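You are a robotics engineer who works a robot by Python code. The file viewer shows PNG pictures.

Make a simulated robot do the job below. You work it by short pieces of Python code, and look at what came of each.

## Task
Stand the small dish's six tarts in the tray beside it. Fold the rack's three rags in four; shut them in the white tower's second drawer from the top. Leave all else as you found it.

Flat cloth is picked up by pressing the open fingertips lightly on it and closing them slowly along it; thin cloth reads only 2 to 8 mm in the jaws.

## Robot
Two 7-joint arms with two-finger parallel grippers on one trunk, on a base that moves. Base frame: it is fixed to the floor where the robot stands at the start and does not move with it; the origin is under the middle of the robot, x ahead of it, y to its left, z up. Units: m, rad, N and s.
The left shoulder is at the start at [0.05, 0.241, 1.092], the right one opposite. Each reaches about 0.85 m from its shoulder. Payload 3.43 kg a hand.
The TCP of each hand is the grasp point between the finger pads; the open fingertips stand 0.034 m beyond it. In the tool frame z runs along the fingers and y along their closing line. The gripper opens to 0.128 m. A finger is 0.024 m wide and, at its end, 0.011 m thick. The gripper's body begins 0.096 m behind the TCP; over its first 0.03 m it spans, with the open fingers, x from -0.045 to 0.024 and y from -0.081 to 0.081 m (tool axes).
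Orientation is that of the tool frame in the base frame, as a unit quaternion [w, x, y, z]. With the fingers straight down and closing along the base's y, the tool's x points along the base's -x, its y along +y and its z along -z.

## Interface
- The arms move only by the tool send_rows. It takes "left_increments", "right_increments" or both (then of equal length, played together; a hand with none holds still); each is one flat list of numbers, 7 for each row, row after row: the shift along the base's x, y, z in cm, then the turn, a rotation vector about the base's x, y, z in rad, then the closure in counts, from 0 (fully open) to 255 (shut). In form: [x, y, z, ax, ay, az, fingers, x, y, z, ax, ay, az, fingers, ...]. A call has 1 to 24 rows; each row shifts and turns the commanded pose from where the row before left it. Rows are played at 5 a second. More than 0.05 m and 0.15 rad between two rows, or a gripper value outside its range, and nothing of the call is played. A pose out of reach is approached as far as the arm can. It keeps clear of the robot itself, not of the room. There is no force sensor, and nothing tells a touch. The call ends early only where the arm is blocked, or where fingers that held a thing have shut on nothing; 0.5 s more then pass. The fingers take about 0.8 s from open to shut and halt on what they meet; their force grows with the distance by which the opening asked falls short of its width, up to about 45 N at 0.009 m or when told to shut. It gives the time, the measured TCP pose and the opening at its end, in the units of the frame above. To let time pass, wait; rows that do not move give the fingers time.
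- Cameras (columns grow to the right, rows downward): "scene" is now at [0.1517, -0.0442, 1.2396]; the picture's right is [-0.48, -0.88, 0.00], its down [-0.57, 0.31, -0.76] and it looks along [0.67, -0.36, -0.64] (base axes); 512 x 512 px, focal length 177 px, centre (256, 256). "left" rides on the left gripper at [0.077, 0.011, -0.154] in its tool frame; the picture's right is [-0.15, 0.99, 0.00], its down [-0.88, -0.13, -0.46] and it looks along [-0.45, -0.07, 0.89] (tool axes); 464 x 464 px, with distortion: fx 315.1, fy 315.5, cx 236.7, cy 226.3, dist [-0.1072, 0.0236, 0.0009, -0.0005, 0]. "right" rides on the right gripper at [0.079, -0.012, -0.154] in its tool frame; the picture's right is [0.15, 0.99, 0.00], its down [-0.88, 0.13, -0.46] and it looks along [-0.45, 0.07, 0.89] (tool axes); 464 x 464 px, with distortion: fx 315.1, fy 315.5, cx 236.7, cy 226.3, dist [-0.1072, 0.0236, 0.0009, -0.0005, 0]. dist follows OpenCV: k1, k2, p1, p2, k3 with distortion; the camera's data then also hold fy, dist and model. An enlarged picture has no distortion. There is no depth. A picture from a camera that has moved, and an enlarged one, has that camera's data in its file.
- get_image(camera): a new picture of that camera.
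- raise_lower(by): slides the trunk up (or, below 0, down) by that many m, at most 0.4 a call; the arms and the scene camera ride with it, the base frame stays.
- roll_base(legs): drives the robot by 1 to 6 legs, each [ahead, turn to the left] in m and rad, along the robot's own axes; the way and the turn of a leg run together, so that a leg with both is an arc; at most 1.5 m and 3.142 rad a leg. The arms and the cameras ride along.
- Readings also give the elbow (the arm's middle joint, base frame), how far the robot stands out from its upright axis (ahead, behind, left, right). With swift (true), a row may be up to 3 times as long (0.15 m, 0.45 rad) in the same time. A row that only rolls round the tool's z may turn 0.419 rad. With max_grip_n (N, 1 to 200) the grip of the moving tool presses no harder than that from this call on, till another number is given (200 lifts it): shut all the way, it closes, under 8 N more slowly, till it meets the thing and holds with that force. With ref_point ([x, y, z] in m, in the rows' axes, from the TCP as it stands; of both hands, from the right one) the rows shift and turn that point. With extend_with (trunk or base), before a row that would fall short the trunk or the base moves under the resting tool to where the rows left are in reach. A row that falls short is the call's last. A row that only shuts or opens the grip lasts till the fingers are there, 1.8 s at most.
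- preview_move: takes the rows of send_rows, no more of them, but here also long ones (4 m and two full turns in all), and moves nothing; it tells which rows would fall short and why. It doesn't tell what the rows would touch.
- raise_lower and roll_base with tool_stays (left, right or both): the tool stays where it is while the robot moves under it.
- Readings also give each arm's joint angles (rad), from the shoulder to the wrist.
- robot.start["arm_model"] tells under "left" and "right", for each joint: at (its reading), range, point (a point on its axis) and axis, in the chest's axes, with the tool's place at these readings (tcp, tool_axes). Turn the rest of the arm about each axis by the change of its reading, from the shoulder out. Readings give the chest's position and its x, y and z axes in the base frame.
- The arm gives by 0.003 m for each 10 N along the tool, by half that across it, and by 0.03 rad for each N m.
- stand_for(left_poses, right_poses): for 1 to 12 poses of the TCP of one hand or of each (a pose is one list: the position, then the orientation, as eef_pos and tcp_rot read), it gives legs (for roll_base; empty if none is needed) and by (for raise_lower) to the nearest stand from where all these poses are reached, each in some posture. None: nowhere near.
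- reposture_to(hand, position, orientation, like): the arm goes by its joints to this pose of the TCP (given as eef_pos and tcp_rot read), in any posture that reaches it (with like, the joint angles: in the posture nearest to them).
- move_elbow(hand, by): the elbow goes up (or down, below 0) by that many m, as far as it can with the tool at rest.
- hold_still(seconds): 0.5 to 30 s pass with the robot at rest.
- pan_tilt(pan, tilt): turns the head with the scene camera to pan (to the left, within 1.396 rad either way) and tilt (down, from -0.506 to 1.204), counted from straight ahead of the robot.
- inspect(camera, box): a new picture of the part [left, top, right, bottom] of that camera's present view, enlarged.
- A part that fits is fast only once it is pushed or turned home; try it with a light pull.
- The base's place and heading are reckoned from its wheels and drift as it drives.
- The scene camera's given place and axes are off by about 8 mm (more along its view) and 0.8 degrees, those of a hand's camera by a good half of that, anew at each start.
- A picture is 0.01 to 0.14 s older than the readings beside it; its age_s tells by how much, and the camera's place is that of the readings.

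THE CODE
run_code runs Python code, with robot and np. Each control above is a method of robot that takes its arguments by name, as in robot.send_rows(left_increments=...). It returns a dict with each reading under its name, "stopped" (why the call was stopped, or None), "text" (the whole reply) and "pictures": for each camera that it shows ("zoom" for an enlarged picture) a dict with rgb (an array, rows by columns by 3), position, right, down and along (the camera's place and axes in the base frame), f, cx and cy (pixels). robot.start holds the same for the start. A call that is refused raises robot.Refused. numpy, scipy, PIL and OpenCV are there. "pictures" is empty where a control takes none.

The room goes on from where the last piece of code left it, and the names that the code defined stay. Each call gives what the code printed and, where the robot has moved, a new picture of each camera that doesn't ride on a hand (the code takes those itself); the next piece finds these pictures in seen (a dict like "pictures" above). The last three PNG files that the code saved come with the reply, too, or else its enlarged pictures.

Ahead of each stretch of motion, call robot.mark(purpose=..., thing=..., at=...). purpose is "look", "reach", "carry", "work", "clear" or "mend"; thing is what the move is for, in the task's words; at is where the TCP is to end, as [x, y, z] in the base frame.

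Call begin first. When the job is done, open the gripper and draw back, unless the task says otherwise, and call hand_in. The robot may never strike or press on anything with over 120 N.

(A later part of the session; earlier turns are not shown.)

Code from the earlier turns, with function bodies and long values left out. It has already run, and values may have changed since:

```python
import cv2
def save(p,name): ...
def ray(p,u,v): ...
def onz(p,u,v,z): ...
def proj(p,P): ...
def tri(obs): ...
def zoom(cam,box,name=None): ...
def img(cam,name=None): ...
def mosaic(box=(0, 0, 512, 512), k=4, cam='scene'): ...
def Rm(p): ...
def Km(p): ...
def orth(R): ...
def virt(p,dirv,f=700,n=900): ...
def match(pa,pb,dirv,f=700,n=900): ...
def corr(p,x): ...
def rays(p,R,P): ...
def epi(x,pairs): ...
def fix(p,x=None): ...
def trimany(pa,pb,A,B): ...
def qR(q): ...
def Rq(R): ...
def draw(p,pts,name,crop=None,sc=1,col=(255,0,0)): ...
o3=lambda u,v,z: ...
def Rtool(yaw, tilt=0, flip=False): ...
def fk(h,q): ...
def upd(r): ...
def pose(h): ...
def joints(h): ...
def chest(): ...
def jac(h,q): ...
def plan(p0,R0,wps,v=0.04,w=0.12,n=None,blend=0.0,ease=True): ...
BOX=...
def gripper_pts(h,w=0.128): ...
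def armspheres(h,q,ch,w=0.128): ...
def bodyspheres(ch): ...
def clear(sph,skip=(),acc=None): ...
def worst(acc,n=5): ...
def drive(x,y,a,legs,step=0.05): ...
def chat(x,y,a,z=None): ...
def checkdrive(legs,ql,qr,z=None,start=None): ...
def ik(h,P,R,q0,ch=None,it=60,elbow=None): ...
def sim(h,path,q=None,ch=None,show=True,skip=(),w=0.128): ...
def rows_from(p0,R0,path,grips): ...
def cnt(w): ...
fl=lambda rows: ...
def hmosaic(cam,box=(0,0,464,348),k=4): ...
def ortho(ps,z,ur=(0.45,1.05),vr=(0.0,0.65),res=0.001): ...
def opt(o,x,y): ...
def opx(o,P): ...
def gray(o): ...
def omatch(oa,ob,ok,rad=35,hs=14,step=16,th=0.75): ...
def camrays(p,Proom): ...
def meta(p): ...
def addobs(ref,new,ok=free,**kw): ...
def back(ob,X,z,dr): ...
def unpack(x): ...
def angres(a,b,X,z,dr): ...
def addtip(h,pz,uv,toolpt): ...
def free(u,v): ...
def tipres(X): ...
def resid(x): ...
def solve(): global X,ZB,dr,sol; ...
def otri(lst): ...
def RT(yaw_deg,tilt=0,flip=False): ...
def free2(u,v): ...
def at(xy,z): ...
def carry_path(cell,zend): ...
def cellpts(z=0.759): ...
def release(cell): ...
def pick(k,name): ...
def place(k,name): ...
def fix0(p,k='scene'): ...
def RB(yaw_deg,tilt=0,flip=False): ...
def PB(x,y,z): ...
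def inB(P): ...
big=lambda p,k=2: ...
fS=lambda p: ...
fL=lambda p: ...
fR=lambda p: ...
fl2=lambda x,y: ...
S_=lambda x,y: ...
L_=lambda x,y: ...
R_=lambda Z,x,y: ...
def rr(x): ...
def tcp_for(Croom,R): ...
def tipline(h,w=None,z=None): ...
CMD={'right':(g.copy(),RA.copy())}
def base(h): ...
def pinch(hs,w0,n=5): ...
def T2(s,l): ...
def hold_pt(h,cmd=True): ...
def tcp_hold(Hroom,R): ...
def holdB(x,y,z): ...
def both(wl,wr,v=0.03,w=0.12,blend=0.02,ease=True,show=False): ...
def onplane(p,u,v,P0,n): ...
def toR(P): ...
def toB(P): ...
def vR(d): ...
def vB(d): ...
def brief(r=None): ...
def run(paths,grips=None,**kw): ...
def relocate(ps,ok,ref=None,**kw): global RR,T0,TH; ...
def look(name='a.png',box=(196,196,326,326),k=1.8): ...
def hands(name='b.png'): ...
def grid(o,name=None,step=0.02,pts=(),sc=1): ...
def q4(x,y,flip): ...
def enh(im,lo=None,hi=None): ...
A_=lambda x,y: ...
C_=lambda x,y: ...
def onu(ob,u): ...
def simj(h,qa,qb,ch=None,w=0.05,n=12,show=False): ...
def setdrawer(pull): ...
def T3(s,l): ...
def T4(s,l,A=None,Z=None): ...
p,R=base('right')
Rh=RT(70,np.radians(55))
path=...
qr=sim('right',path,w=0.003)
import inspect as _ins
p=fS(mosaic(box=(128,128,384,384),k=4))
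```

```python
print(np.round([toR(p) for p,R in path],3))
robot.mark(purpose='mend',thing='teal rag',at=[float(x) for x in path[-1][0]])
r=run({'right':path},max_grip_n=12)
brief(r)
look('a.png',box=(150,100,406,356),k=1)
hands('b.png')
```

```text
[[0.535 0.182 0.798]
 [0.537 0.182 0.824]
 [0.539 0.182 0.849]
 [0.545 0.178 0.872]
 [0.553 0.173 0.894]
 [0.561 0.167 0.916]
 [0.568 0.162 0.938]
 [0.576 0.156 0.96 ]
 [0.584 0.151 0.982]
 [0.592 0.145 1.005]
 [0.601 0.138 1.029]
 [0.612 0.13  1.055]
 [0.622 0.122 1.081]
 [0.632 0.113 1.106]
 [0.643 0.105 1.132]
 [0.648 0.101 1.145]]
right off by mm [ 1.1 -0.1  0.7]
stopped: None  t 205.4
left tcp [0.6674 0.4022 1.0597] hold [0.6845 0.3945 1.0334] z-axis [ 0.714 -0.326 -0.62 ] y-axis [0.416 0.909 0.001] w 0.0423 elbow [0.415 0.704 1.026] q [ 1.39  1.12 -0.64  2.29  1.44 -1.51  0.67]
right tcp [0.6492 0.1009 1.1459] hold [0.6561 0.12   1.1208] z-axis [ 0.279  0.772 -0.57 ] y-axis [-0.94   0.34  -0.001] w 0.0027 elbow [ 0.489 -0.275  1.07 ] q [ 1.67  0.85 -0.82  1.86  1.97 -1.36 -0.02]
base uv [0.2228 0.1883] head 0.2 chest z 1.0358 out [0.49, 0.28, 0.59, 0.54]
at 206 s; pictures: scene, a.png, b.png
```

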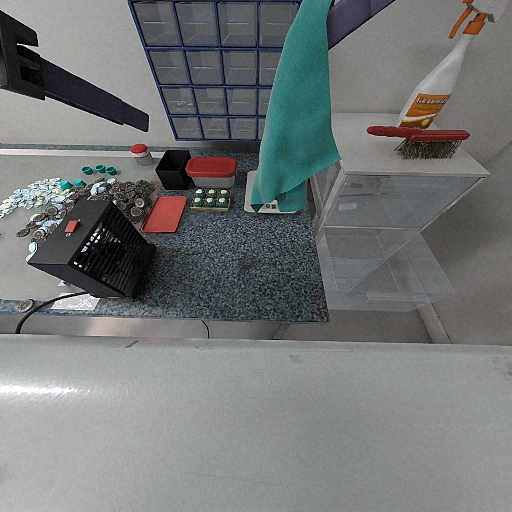

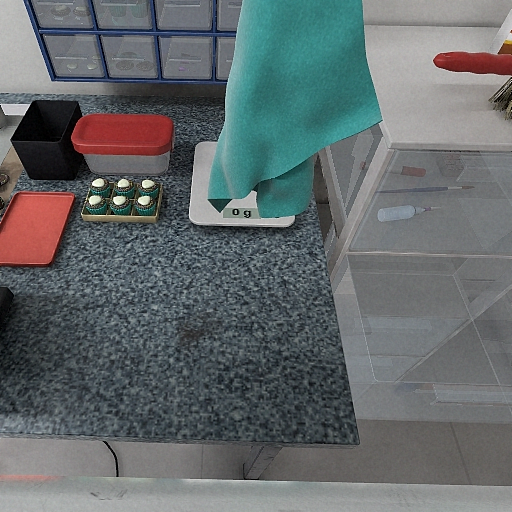

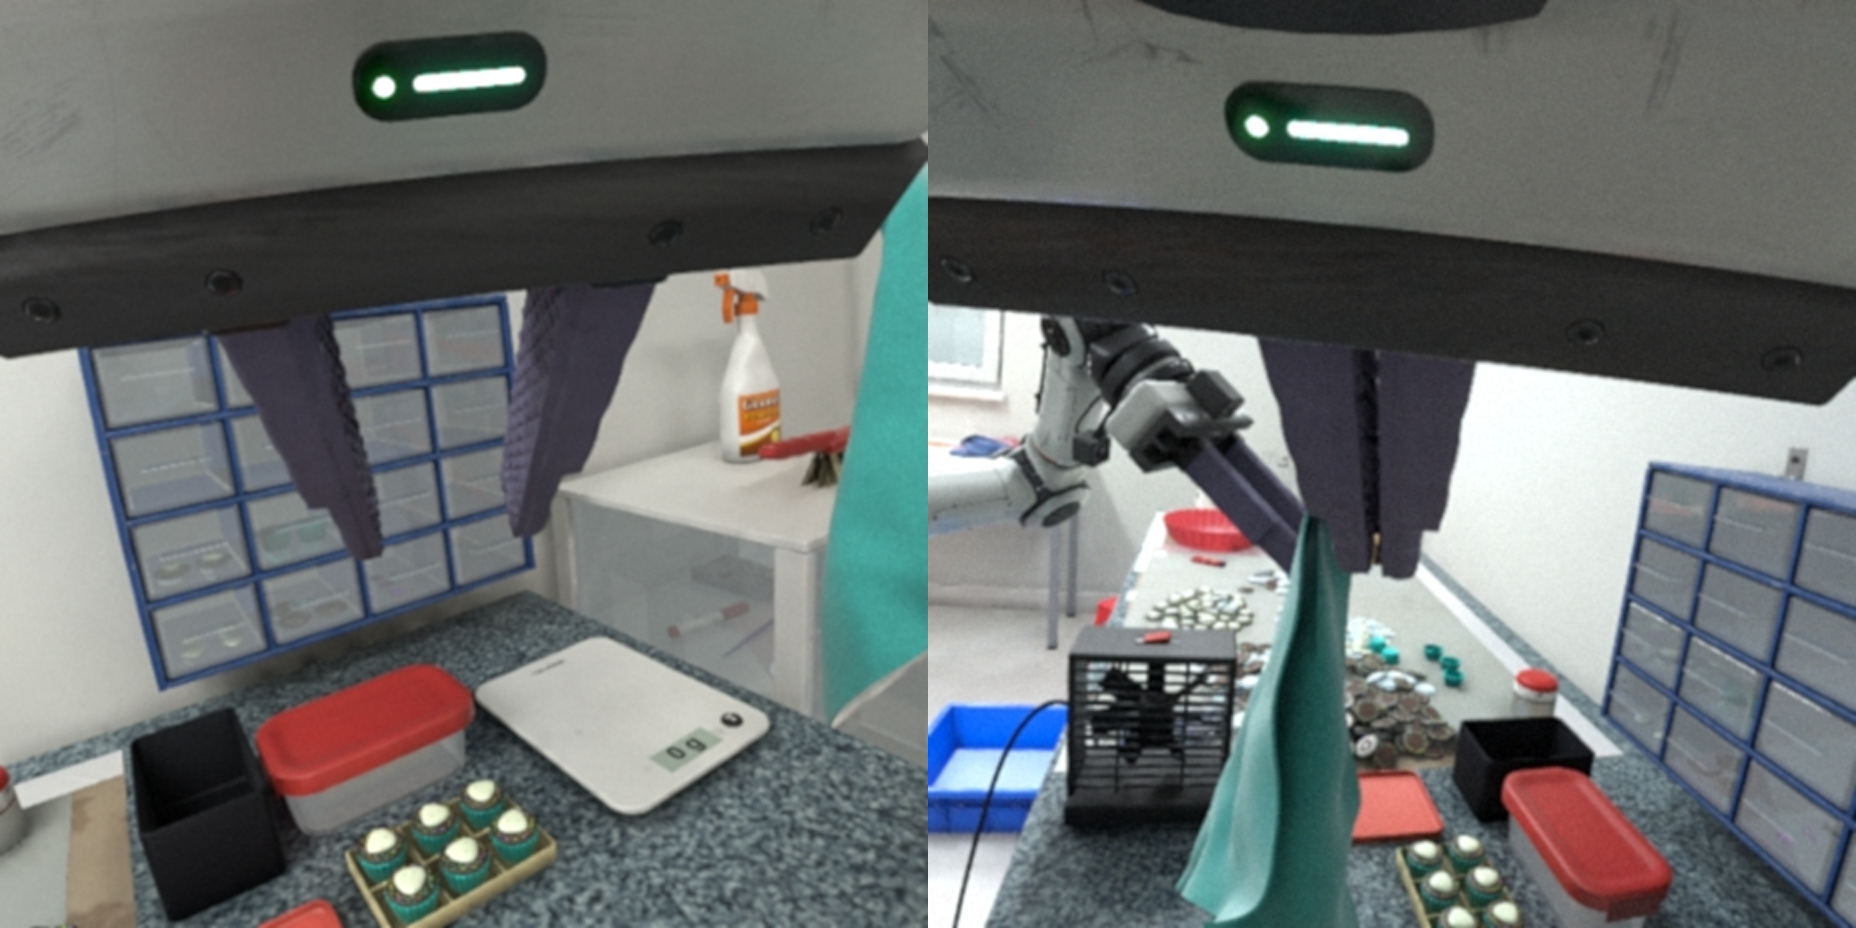

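```python
checkdrive([[-0.13,0]],joints('left'),joints('right'))
robot.mark(purpose='mend',thing='teal rag',at=[float(x) for x in pose('right')[0]+vB([-0.13,0,0])])
r=upd(robot.roll_base(legs=[[-0.13,0]])); CMD.clear()
r=upd(robot.pan_tilt(pan=0,tilt=0.62))
brief(r)
pS=fS(mosaic(box=(208,96,400,352),k=4))
save(pS,'a.png')
hands('b.png')
```

```text
end [0.0928 0.1879] 0.19395061147253678 [('leg', 'knee', 0.062), ('post', 'r.fore', 0.091), ('post', 'r.upper', 0.091), ('shelf', 'r.fore', 0.096), ('shelf', 'r.upper', 0.096)]
stopped: None  t 208.5
left tcp [0.5378 0.4022 1.0598] hold [0.5549 0.3944 1.0335] z-axis [ 0.714 -0.325 -0.62 ] y-axis [0.415 0.91  0.001] w 0.0423 elbow [0.285 0.704 1.026] q [ 1.39  1.12 -0.64  2.29  1.44 -1.51  0.67]
right tcp [0.5202 0.1012 1.1449] hold [0.5272 0.1203 1.1198] z-axis [ 0.281  0.771 -0.571] y-axis [-0.94   0.341 -0.002] w 0.0027 elbow [ 0.36  -0.275  1.07 ] q [ 1.66  0.85 -0.82  1.87  1.97 -1.36 -0.01]
base uv [0.0934 0.1886] head 0.5 chest z 1.0358 out [0.49, 0.28, 0.59, 0.54]
at 209 s; pictures: scene, a.png, b.png
```

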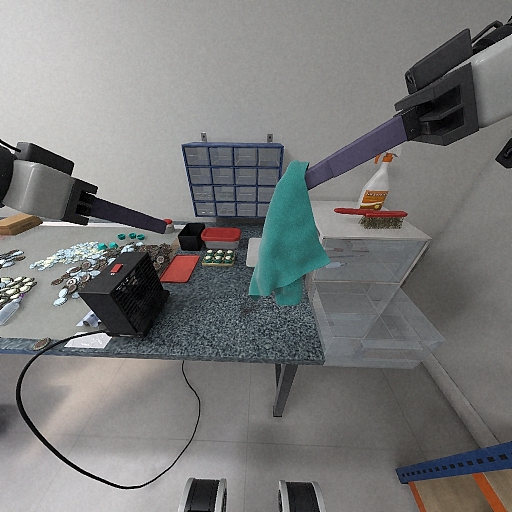

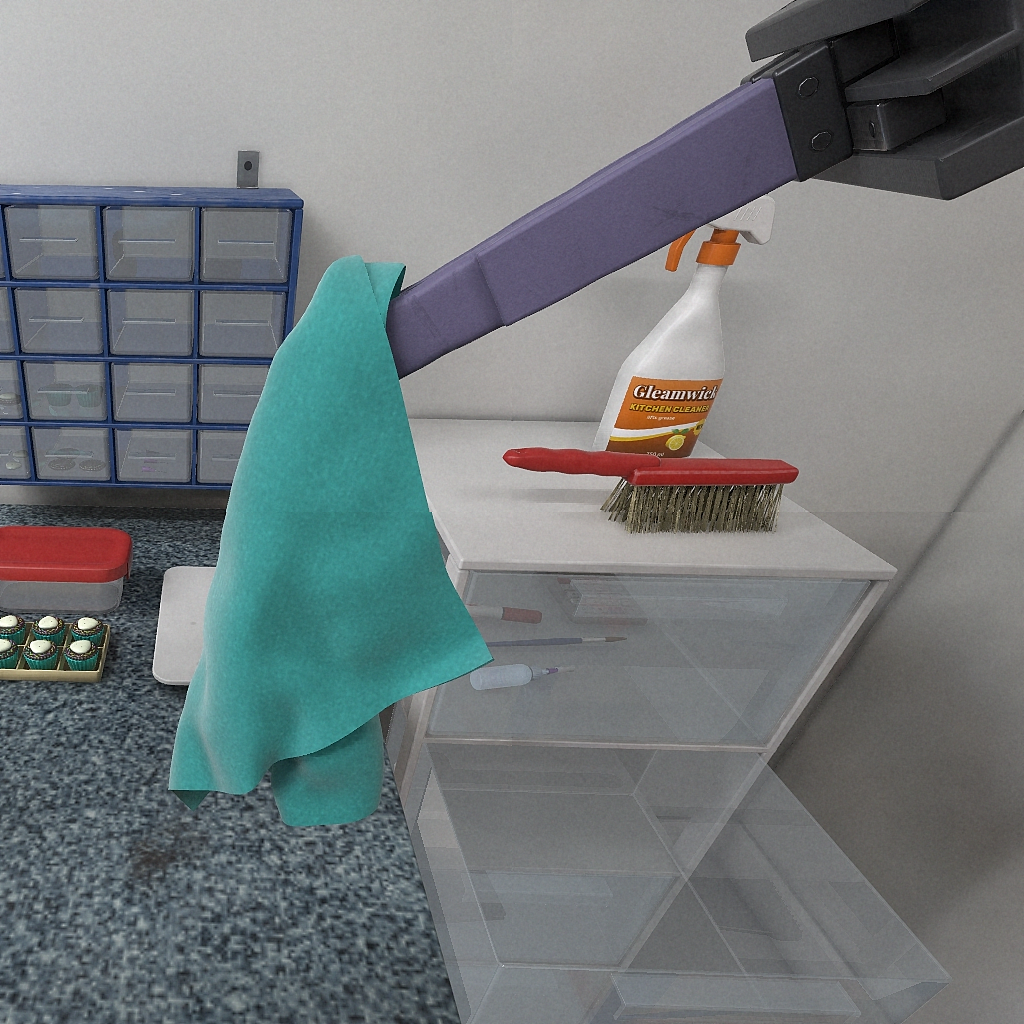

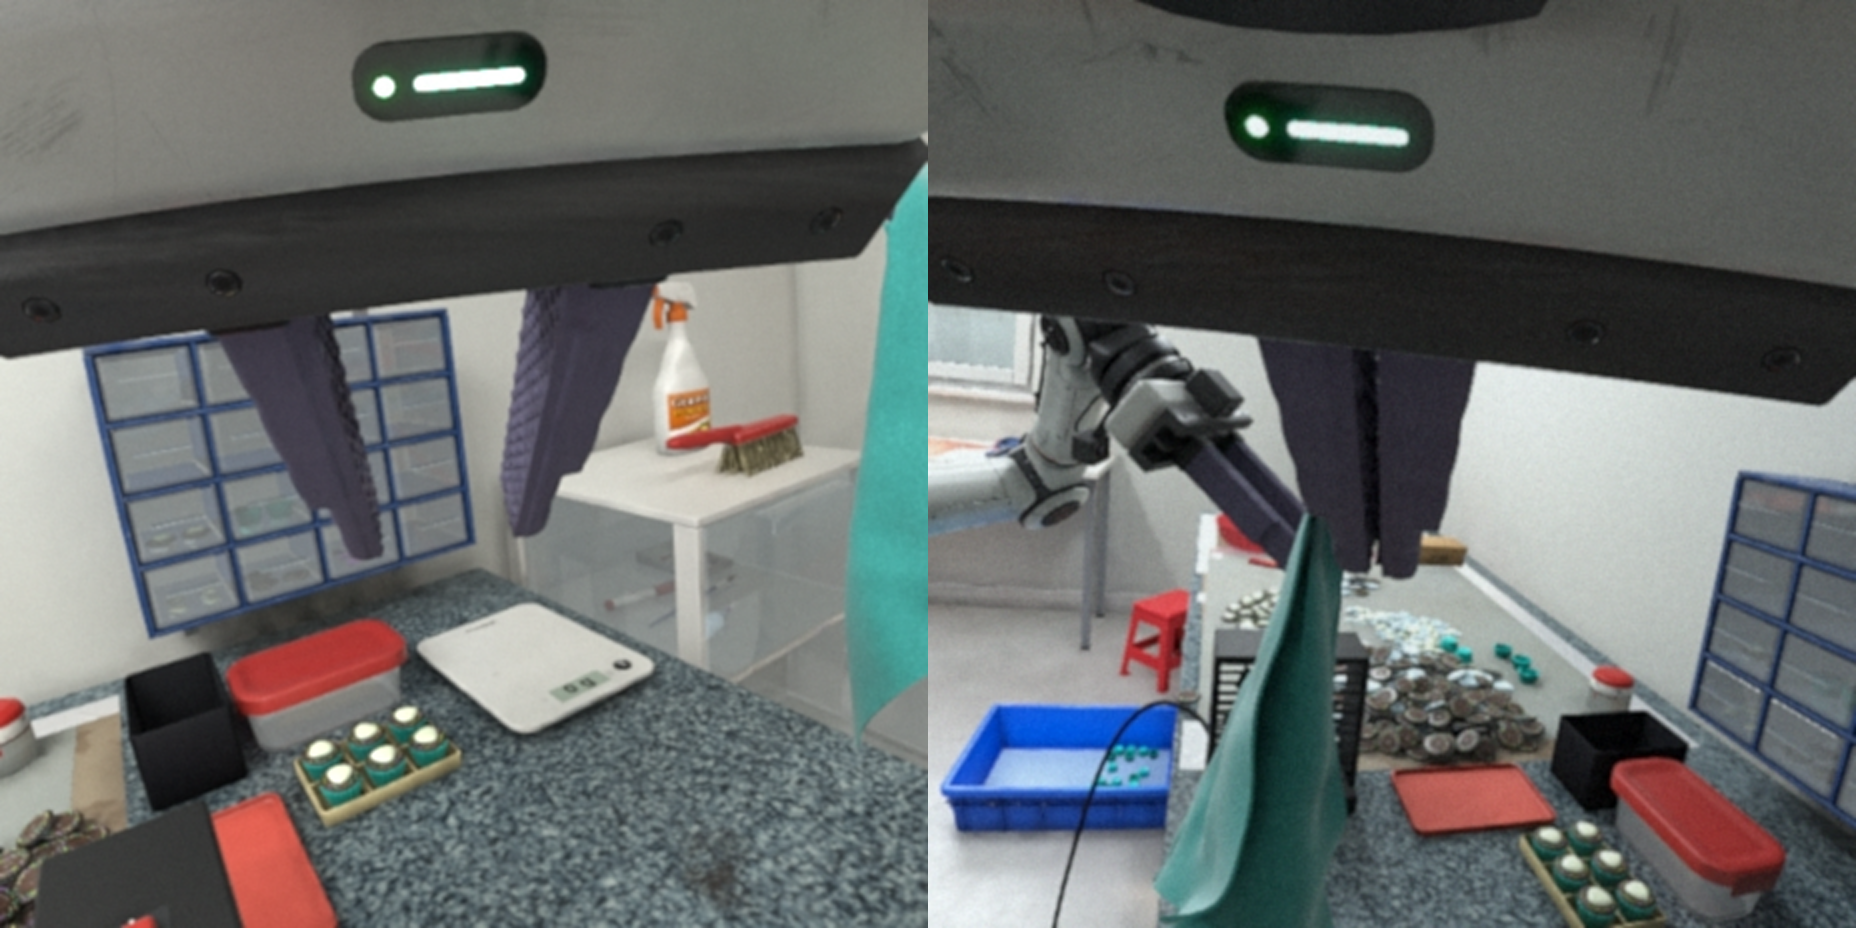

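```python
z1=zoom('scene',(270,145,330,205)); z2=zoom('right',(160,230,280,350))
z3=zoom('scene',(240,230,340,330)); z4=zoom('right',(90,320,234,464))
save(np.hstack([cv2.resize(z1['rgb'],(800,800),interpolation=cv2.INTER_CUBIC),cv2.resize(enh(z2['rgb']).astype(np.uint8),(800,800),interpolation=cv2.INTER_CUBIC)]),'a.png')
save(np.hstack([cv2.resize(z3['rgb'],(800,800),interpolation=cv2.INTER_CUBIC),cv2.resize(z4['rgb'],(800,800),interpolation=cv2.INTER_CUBIC)]),'b.png')
z5=zoom('left',(344,60,464,400)); save(big(z5,2),'c.png')
```

```text
at 214 s; pictures: a.png, b.png, c.png
```

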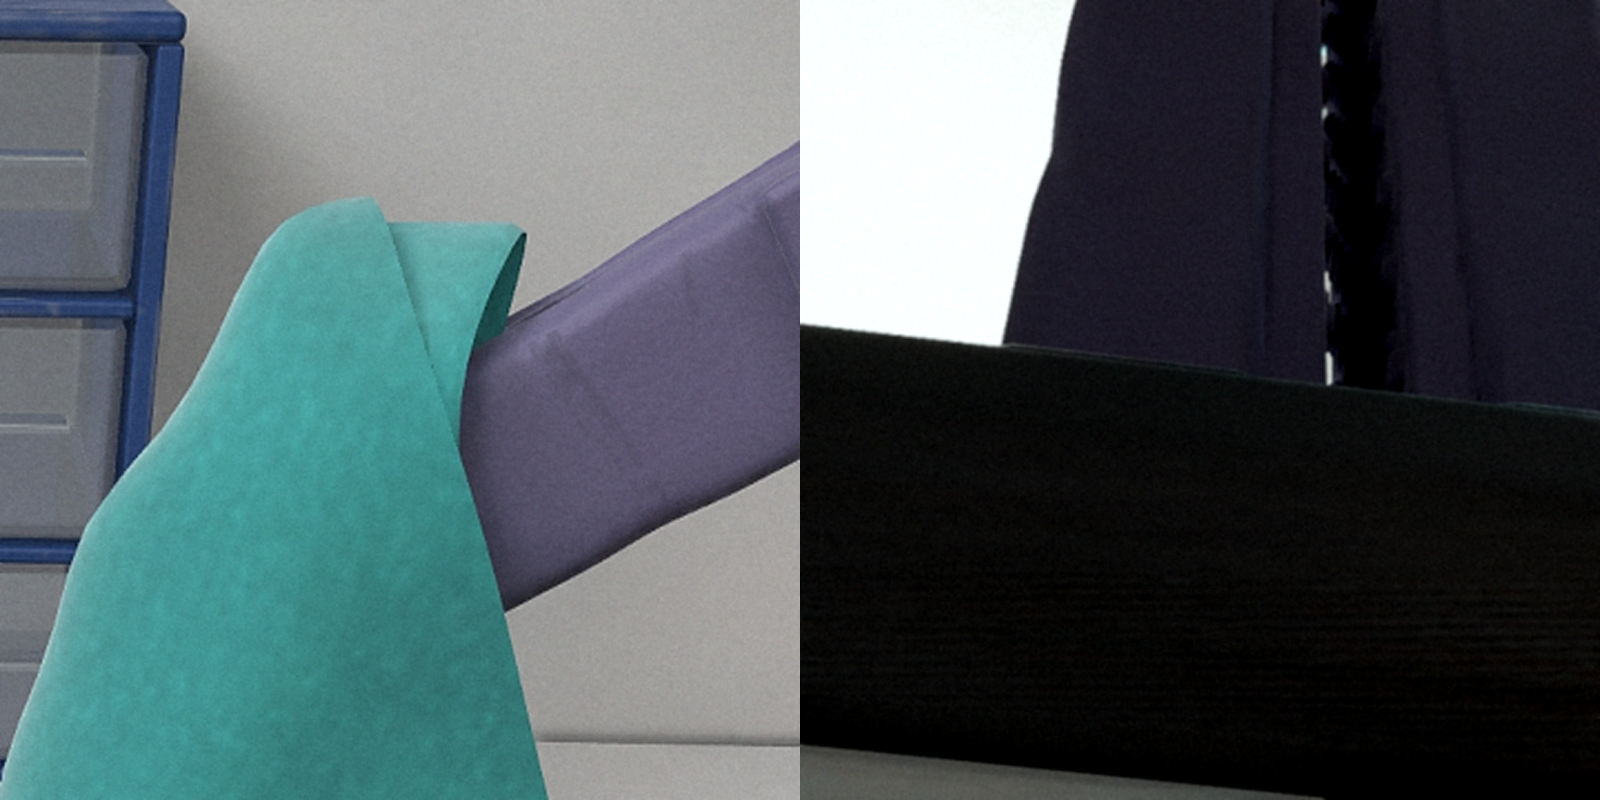

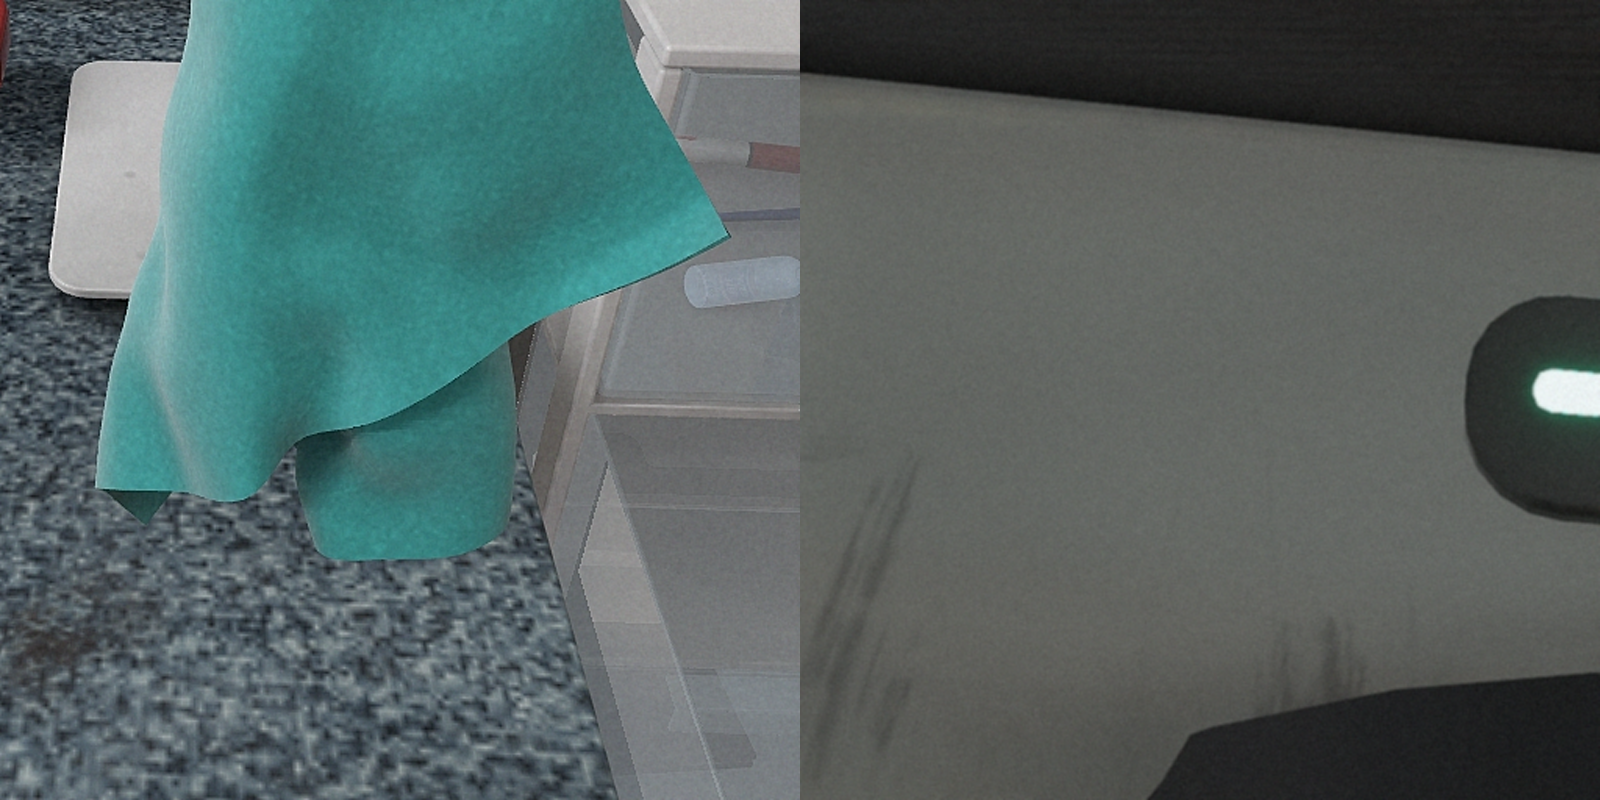

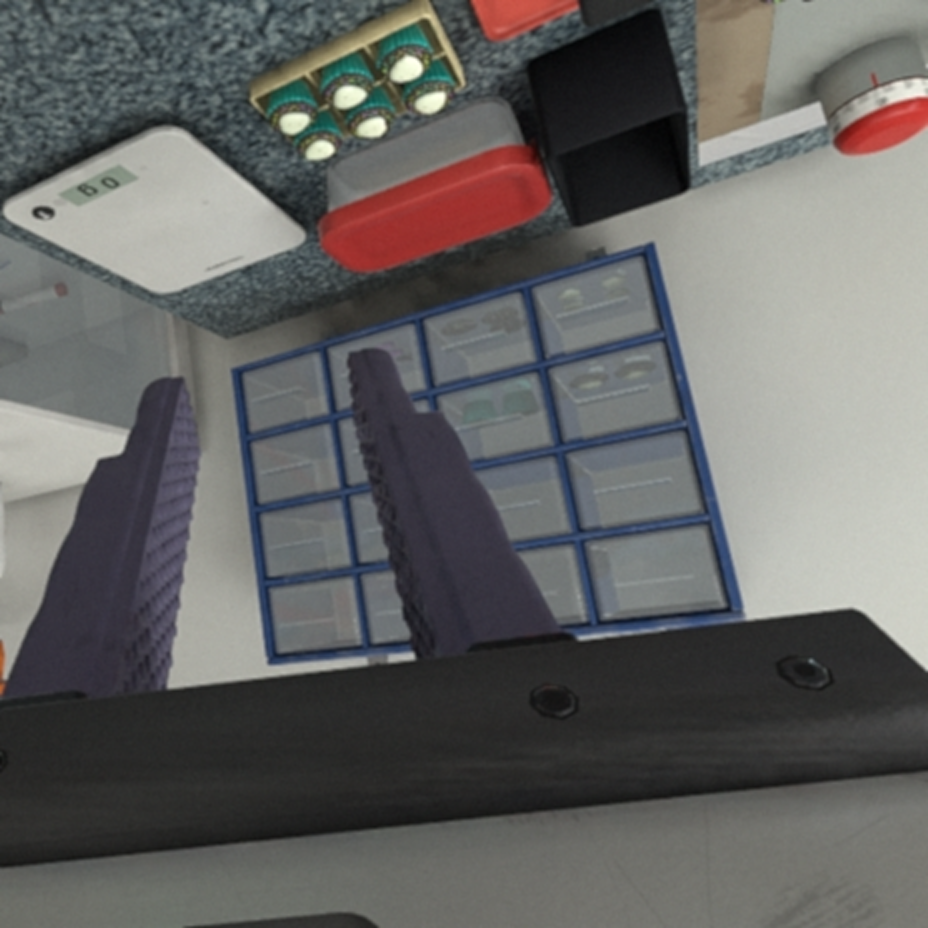

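```python
pS=fS(mosaic(box=(208,96,400,352),k=4))
pRr=fR(img('right')); pLl=fL(img('left'))
print('cams',toR(pS['position']).round(3),toR(pRr['position']).round(3),toR(pLl['position']).round(3))
for nm,(a_,b_) in {'c1':(494,660),'top':(360,258),'bl':(195,810),'bl2':(170,790),'back':(330,825)}.items():
    d=ray(pS,a_,b_)
    d=d[1] if isinstance(d,tuple) else d
    o=np.array(pS['position'])
    print(nm,[toR(o+d*t).round(3).tolist() for t in (0.3,0.35,0.4,0.45,0.5,0.55)])
zz=zoom('right',(232,0,400,230)); save(np.ascontiguousarray(big(zz,2)[::-1,::-1]),'a.png')
zl=zoom('left',(0,60,170,400)); save(np.ascontiguousarray(big(zl,2)[::-1,::-1]),'b.png')
for j,a in enumerate(robot.start['arm_model']['right']['joints'] if 'joints' in robot.start['arm_model']['right'] else []): print(j,a['range'])
```

```text
cams [0.253 0.186 1.192] [ 0.472 -0.071  1.176] [0.377 0.485 1.096]
c1 [[0.476, 0.073, 1.026], [0.513, 0.054, 0.998], [0.55, 0.035, 0.971], [0.587, 0.016, 0.943], [0.624, -0.003, 0.915], [0.661, -0.022, 0.887]]
top [[0.546, 0.132, 1.155], [0.595, 0.123, 1.149], [0.643, 0.114, 1.142], [0.692, 0.105, 1.136], [0.741, 0.096, 1.13], [0.79, 0.087, 1.124]]
bl [[0.449, 0.188, 0.965], [0.482, 0.188, 0.927], [0.514, 0.188, 0.889], [0.547, 0.189, 0.852], [0.58, 0.189, 0.814], [0.612, 0.189, 0.776]]
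bl2 [[0.455, 0.198, 0.97], [0.488, 0.2, 0.934], [0.522, 0.202, 0.897], [0.555, 0.204, 0.86], [0.589, 0.206, 0.823], [0.623, 0.208, 0.786]]
back [[0.443, 0.133, 0.966], [0.474, 0.124, 0.928], [0.506, 0.116, 0.89], [0.537, 0.107, 0.853], [0.569, 0.098, 0.815], [0.601, 0.089, 0.777]]
at 214 s; pictures: a.png, b.png
```

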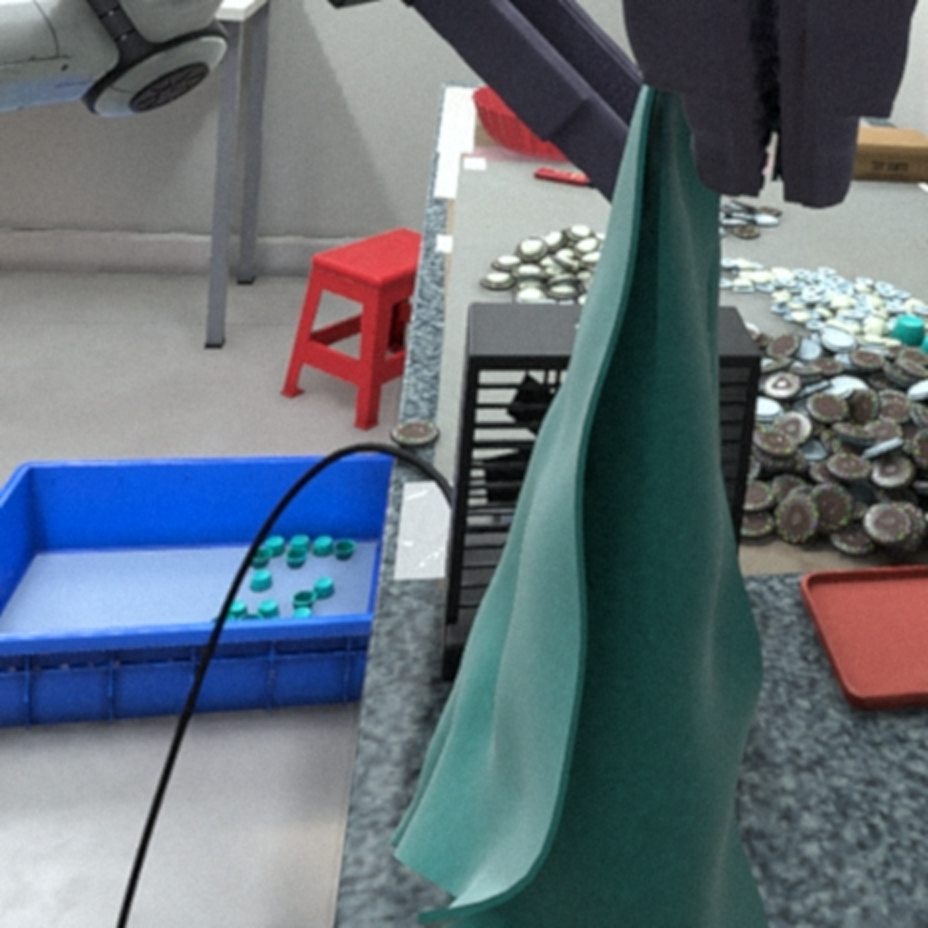

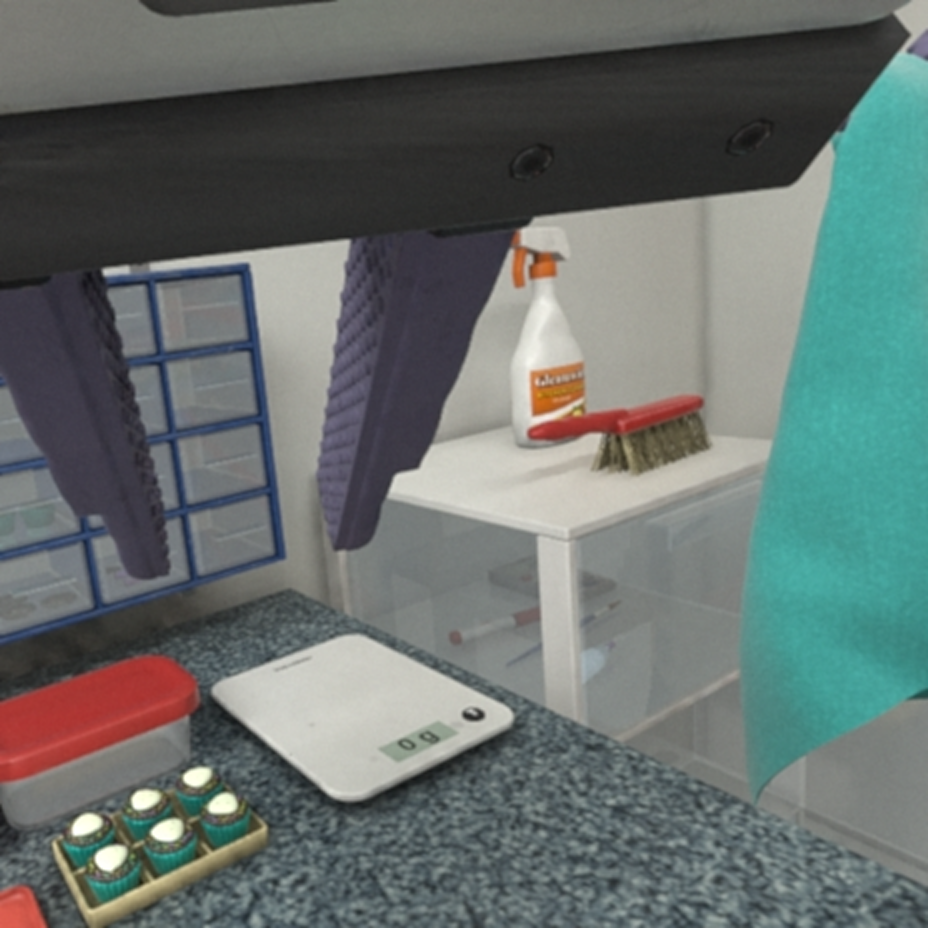

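```python
zzf=fR(zz); zlf=fL(zl)
f2=lambda x,y:((928-x)/2-0.25,(928-y)/2-0.25)
def T(obs):
    P,e=tri(obs)[:2]; return toR(P).round(3),np.round(e,4)
for nm,s in {'c1':(494,660),'bl':(195,810),'bl2':(170,790)}.items():
    for nm2,(pp,q_) in {'R1':(zzf,f2(395,852)),'R2':(zzf,f2(420,915)),'L':(zlf,f2(757,800))}.items():
        print(nm,nm2,T([(pS,*s),(pp,*q_)]))
print('top',T([(pS,360,258),(zzf,*f2(645,88))]))
zz2=zoom('right',(200,0,400,100)); save(np.ascontiguousarray(big(zz2,2)[::-1,::-1]),'a.png')
```

```text
c1 R1 (array([0.472, 0.077, 1.032]), array([0.0027, 0.0027]))
c1 R2 (array([0.477, 0.073, 1.026]), array([0.0013, 0.0013]))
c1 L (array([ 0.66 , -0.009,  0.808]), array([0.071, 0.071]))
bl R1 (array([0.476, 0.187, 0.931]), array([0.0019, 0.0019]))
bl R2 (array([0.485, 0.186, 0.918]), array([0.0046, 0.0046]))
bl L (array([0.535, 0.188, 0.872]), array([0.0045, 0.0045]))
bl2 R1 (array([0.481, 0.195, 0.931]), array([0.0089, 0.0089]))
bl2 R2 (array([0.489, 0.194, 0.918]), array([0.012, 0.012]))
bl2 L (array([0.53 , 0.203, 0.887]), array([0.0003, 0.0003]))
top (array([0.508, 0.136, 1.145]), array([0.0146, 0.0146]))
at 214 s; pictures: a.png
```

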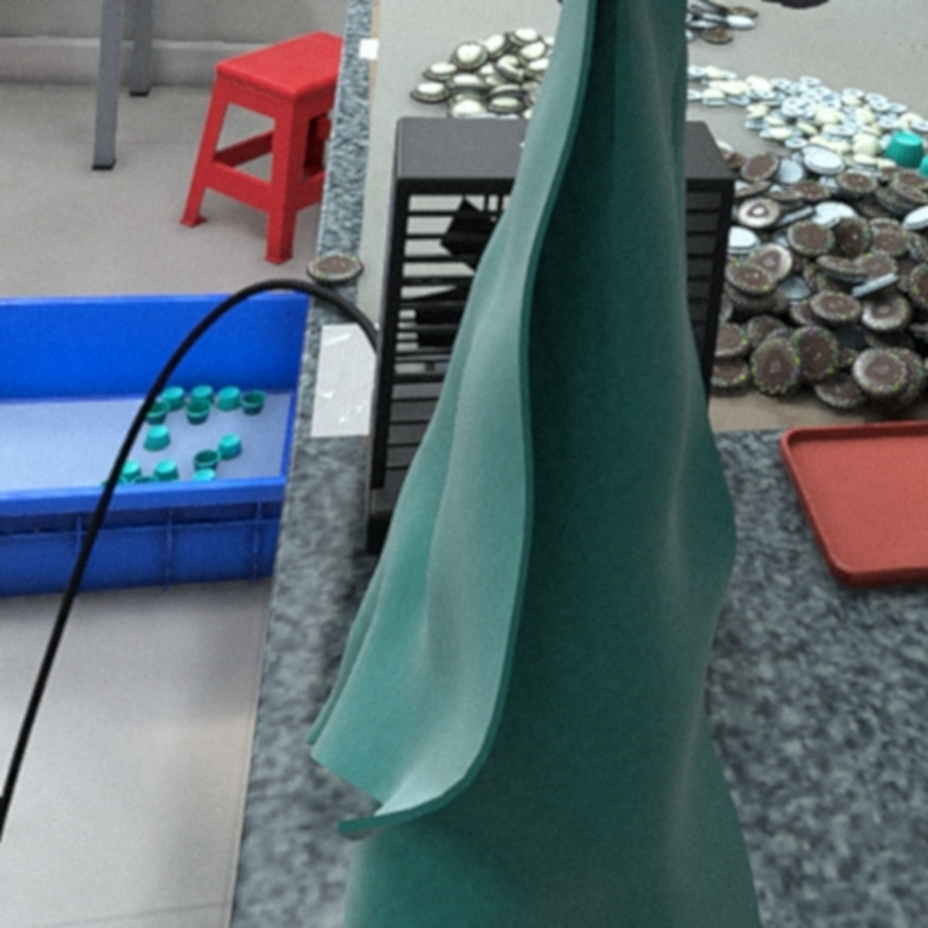

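```python
def gam(im,g=0.5): return (255*(im/255.)**g).astype(np.uint8)
za=zoom('right',(236,130,316,210)); zb=zoom('right',(226,60,326,160)); zc=zoom('right',(226,0,326,100))
f=lambda z_: cv2.resize(np.ascontiguousarray(gam(z_['rgb'],0.55)[::-1,::-1]),(620,620),interpolation=cv2.INTER_CUBIC)
save(np.hstack([f(za),f(zb),f(zc)]),'a.png')
z3=zoom('scene',(240,265,310,335)); z4=zoom('scene',(262,165,332,235))
save(np.hstack([big(enh(z3['rgb']).astype(np.uint8),1.7),big(z4,1.7)]),'b.png')
```

```text
at 214 s; pictures: a.png, b.png
```

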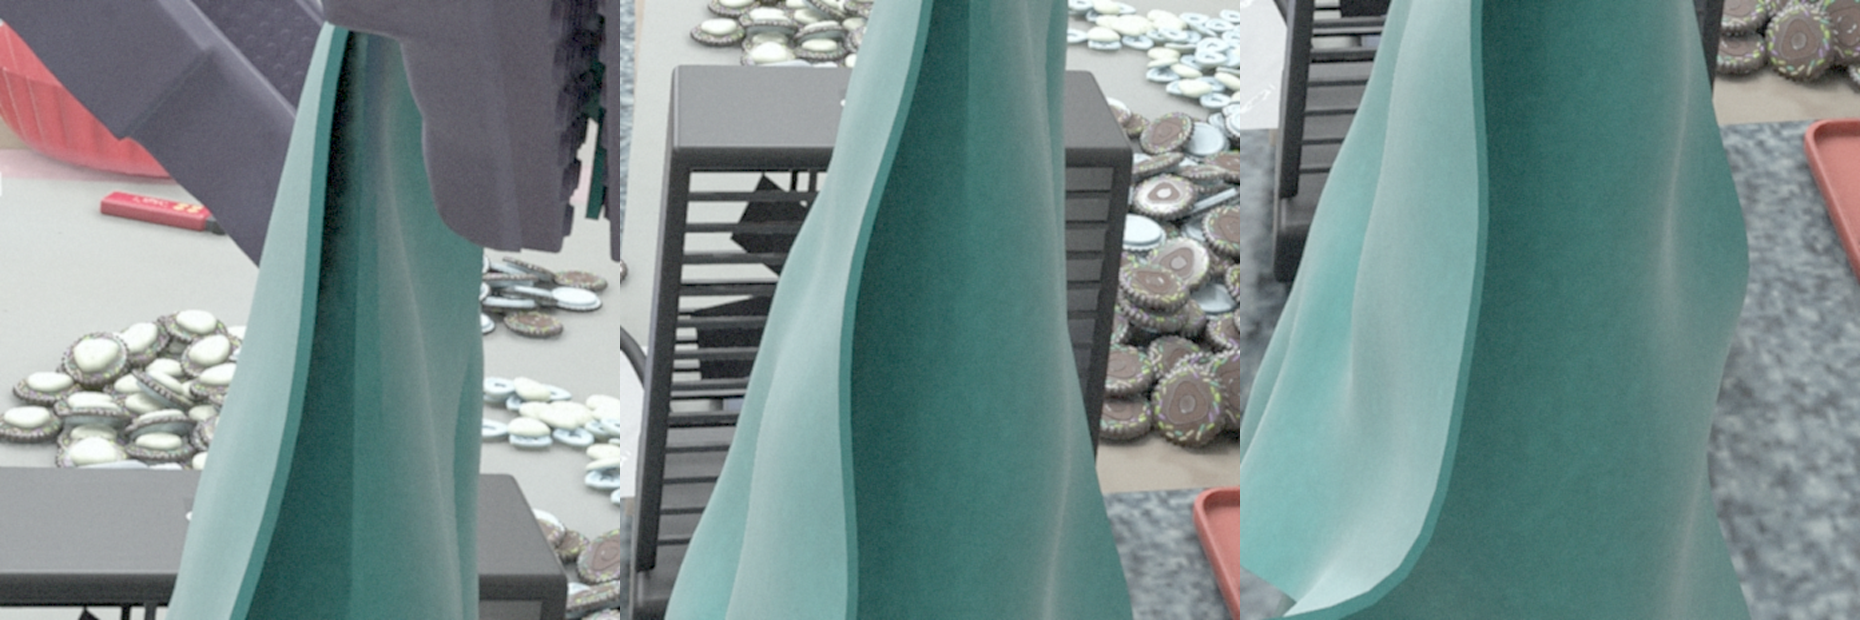

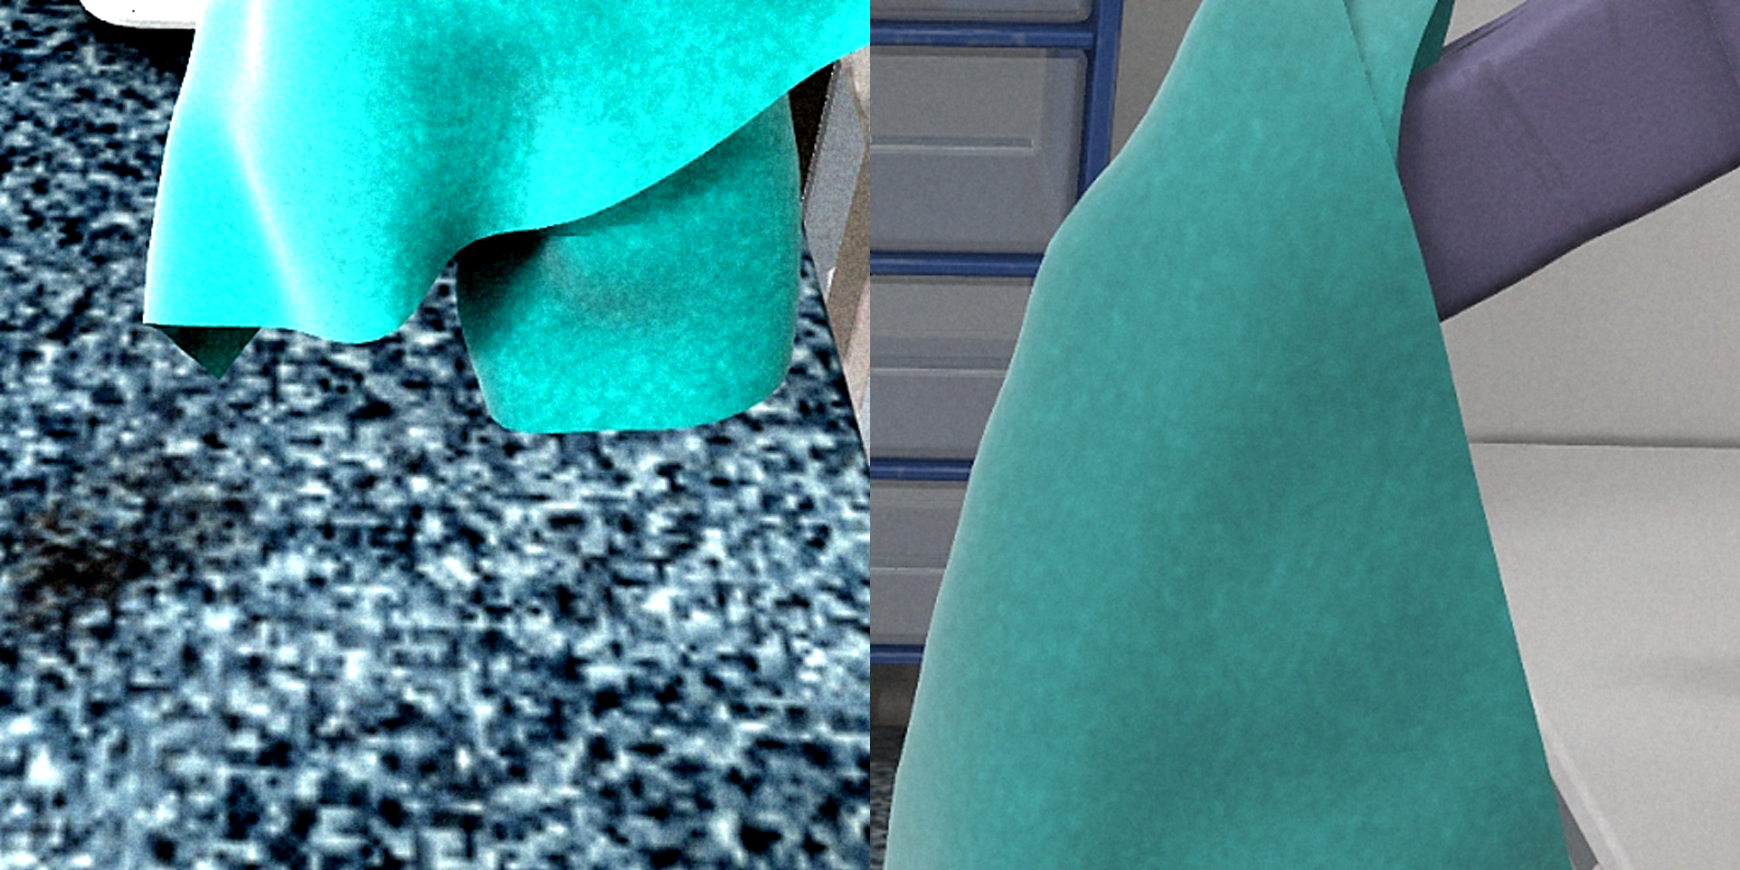

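```python
ch=chest(); ch2=(ch[0]+np.array([0,0,0.14]),ch[1])
print(type(ch),[np.shape(c) for c in ch])
for yaw,tilt in [(-80,80),(-70,80),(-90,75)]:
    Rl=RT(yaw,np.radians(tilt))
    p0,R0=pose('left'); p0=p0+[0,0,0.14]
    pl=plan(p0,R0,[(tcp_hold((0.53,0.275,1.025),Rl),Rl)],v=0.04,w=0.14)
    print(yaw,tilt,len(pl)); sim('left',pl,ch=ch2)
```

```text
<class 'tuple'> [(3,), (3, 3)]
-80 80 9
0 tcp [0.537 0.396 1.19 ] elb [0.269 0.711 1.158] wr [0.371 0.486 1.331] [ 1.31  1.17 -0.61  2.31  1.46 -1.4   0.61] 0.0
1 tcp [0.535 0.384 1.17 ] elb [0.239 0.722 1.149] wr [0.376 0.5   1.299] [ 1.15  1.27 -0.58  2.34  1.5  -1.17  0.48] 0.0
2 tcp [0.534 0.371 1.15 ] elb [0.214 0.729 1.146] wr [0.385 0.513 1.266] [ 0.99  1.35 -0.57  2.34  1.56 -0.94  0.31] 0.0
3 tcp [0.532 0.359 1.13 ] elb [0.2   0.732 1.145] wr [0.397 0.523 1.233] [ 0.86  1.39 -0.58  2.32  1.68 -0.74  0.07] 0.0
4 tcp [0.531 0.347 1.109] elb [0.198 0.731 1.136] wr [0.412 0.53  1.199] [ 0.75  1.38 -0.6   2.28  1.85 -0.63 -0.23] 0.0
5 tcp [0.529 0.334 1.089] elb [0.204 0.726 1.115] wr [0.43  0.535 1.165] [ 0.64  1.32 -0.59  2.21  2.05 -0.6  -0.57] 0.0
6 tcp [0.527 0.322 1.069] elb [0.214 0.716 1.084] wr [0.451 0.537 1.131] [ 0.55  1.22 -0.56  2.13  2.19 -0.67 -0.85] 0.0
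7 tcp [0.526 0.31  1.049] elb [0.226 0.699 1.05 ] wr [0.473 0.535 1.097] [ 0.5   1.09 -0.54  2.02  2.27 -0.79 -1.07] 0.0
8 tcp [0.525 0.304 1.039] elb [0.232 0.689 1.034] wr [0.485 0.532 1.08 ] [ 0.49  1.03 -0.55  1.96  2.3  -0.85 -1.16] 0.0
left err 0.0 q [ 0.49  1.03 -0.55  1.96  2.3  -0.85 -1.16] elb [0.232 0.689 1.034] [('heater', 'l.cam', 0.055), ('heater', 'l.wrist', 0.108), ('heater', 'l.fore', 0.117), ('heater', 'l.body', 0.129), ('heater', 'l.finger', 0.155)]
-70 80 8
0 tcp [0.537 0.395 1.188] elb [0.268 0.711 1.158] wr [0.369 0.485 1.328] [ 1.31  1.17 -0.62  2.32  1.45 -1.39  0.62] 0.0
1 tcp [0.534 0.381 1.165] elb [0.236 0.723 1.148] wr [0.372 0.496 1.292] [ 1.13  1.28 -0.58  2.37  1.46 -1.14  0.51] 0.0
2 tcp [0.532 0.366 1.142] elb [0.208 0.73  1.148] wr [0.377 0.506 1.254] [ 0.97  1.37 -0.59  2.39  1.48 -0.88  0.37] 0.0
3 tcp [0.529 0.352 1.12 ] elb [0.193 0.733 1.148] wr [0.386 0.514 1.216] [ 0.83  1.42 -0.62  2.38  1.55 -0.65  0.17] 0.0
4 tcp [0.526 0.338 1.097] elb [0.19  0.733 1.14 ] wr [0.399 0.519 1.177] [ 0.72  1.41 -0.66  2.35  1.71 -0.49 -0.14] 0.0
5 tcp [0.524 0.324 1.074] elb [0.196 0.729 1.118] wr [0.414 0.522 1.138] [ 0.6   1.35 -0.66  2.28  1.97 -0.43 -0.57] 0.0
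6 tcp [0.521 0.309 1.051] elb [0.203 0.717 1.08 ] wr [0.431 0.522 1.099] [ 0.46  1.23 -0.6   2.19  2.18 -0.49 -0.94] 0.0
7 tcp [0.52  0.302 1.039] elb [0.207 0.708 1.059] wr [0.441 0.521 1.08 ] [ 0.41  1.16 -0.57  2.14  2.24 -0.55 -1.08] 0.0
left err 0.0 q [ 0.41  1.16 -0.57  2.14  2.24 -0.55 -1.08] elb [0.207 0.708 1.059] [('heater', 'l.cam', 0.057), ('heater', 'l.wrist', 0.112), ('heater', 'l.body', 0.127), ('heater', 'l.fore', 0.127), ('heater', 'l.finger', 0.149)]
-90 75 10
0 tcp [0.537 0.397 1.191] elb [0.271 0.71  1.159] wr [0.372 0.487 1.334] [ 1.32  1.16 -0.62  2.3   1.47 -1.41  0.6 ] 0.0
1 tcp [0.537 0.386 1.173] elb [0.247 0.719 1.149] wr [0.381 0.501 1.308] [ 1.18  1.24 -0.58  2.31  1.53 -1.22  0.45] 0.0
2 tcp [0.536 0.375 1.156] elb [0.228 0.725 1.144] wr [0.393 0.514 1.281] [ 1.05  1.3  -0.56  2.3   1.61 -1.04  0.27] 0.0
3 tcp [0.535 0.363 1.138] elb [0.217 0.727 1.138] wr [0.408 0.525 1.254] [ 0.93  1.32 -0.56  2.27  1.73 -0.9   0.05] 0.0
4 tcp [0.534 0.352 1.121] elb [0.216 0.726 1.127] wr [0.425 0.533 1.226] [ 0.83  1.31 -0.56  2.22  1.86 -0.83 -0.21] 0.0
5 tcp [0.533 0.341 1.103] elb [0.223 0.72  1.11 ] wr [0.446 0.539 1.199] [ 0.75  1.25 -0.56  2.15  2.   -0.82 -0.47] 0.0
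6 tcp [0.532 0.33  1.086] elb [0.235 0.711 1.087] wr [0.468 0.541 1.171] [ 0.7   1.17 -0.56  2.07  2.1  -0.87 -0.69] 0.0
7 tcp [0.531 0.319 1.068] elb [0.249 0.696 1.062] wr [0.492 0.539 1.143] [ 0.66  1.07 -0.56  1.97  2.17 -0.97 -0.89] 0.0
8 tcp [0.53  0.308 1.05 ] elb [0.265 0.679 1.04 ] wr [0.517 0.534 1.116] [ 0.66  0.97 -0.58  1.86  2.22 -1.08 -1.05] 0.0
9 tcp [0.53  0.303 1.042] elb [0.273 0.669 1.03 ] wr [0.53  0.531 1.103] [ 0.66  0.92 -0.59  1.81  2.24 -1.14 -1.12] 0.0
left err 0.0 q [ 0.66  0.92 -0.59  1.81  2.24 -1.14 -1.12] elb [0.273 0.669 1.03 ] [('heater', 'l.cam', 0.07), ('heater', 'l.fore', 0.122), ('heater', 'l.wrist', 0.125), ('heater', 'l.body', 0.147), ('heater', 'l.finger', 0.171)]
at 214 s; pictures: none, as the robot has not moved
```

```python
Rl=RT(-80,np.radians(78))
tgt=tcp_hold((0.528,0.27,1.025),Rl)
robot.mark(purpose='mend',thing='teal rag',at=[float(x) for x in tgt])
upd(robot.raise_lower(by=0.14)); CMD.clear()
pl=plan(*base('left'),[(tgt,Rl)],v=0.04,w=0.14)
r=run({'left':pl},{'left':cnt(0.04)})
brief(r)
pS=fS(mosaic(box=(176,96,368,352),k=4)); save(pS,'a.png')
hands('b.png')
```

```text
stopped: None  t 218.8
left tcp [0.5223 0.2985 1.0407] hold [0.5273 0.2705 1.0255] z-axis [ 0.171 -0.963 -0.206] y-axis [ 0.984  0.176 -0.003] w 0.0394 elbow [0.235 0.689 1.035] q [ 0.5   1.02 -0.54  1.99  2.23 -0.85 -1.09]
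right tcp [0.5204 0.1014 1.2848] hold [0.5273 0.1205 1.2597] z-axis [ 0.28   0.771 -0.571] y-axis [-0.941  0.339 -0.003] w 0.0027 elbow [ 0.36  -0.275  1.21 ] q [ 1.66  0.85 -0.82  1.87  1.97 -1.36 -0.01]
base uv [0.0934 0.1886] head 0.5 chest z 1.1759 out [0.48, 0.28, 0.58, 0.54]
at 219 s; pictures: scene, a.png, b.png
```

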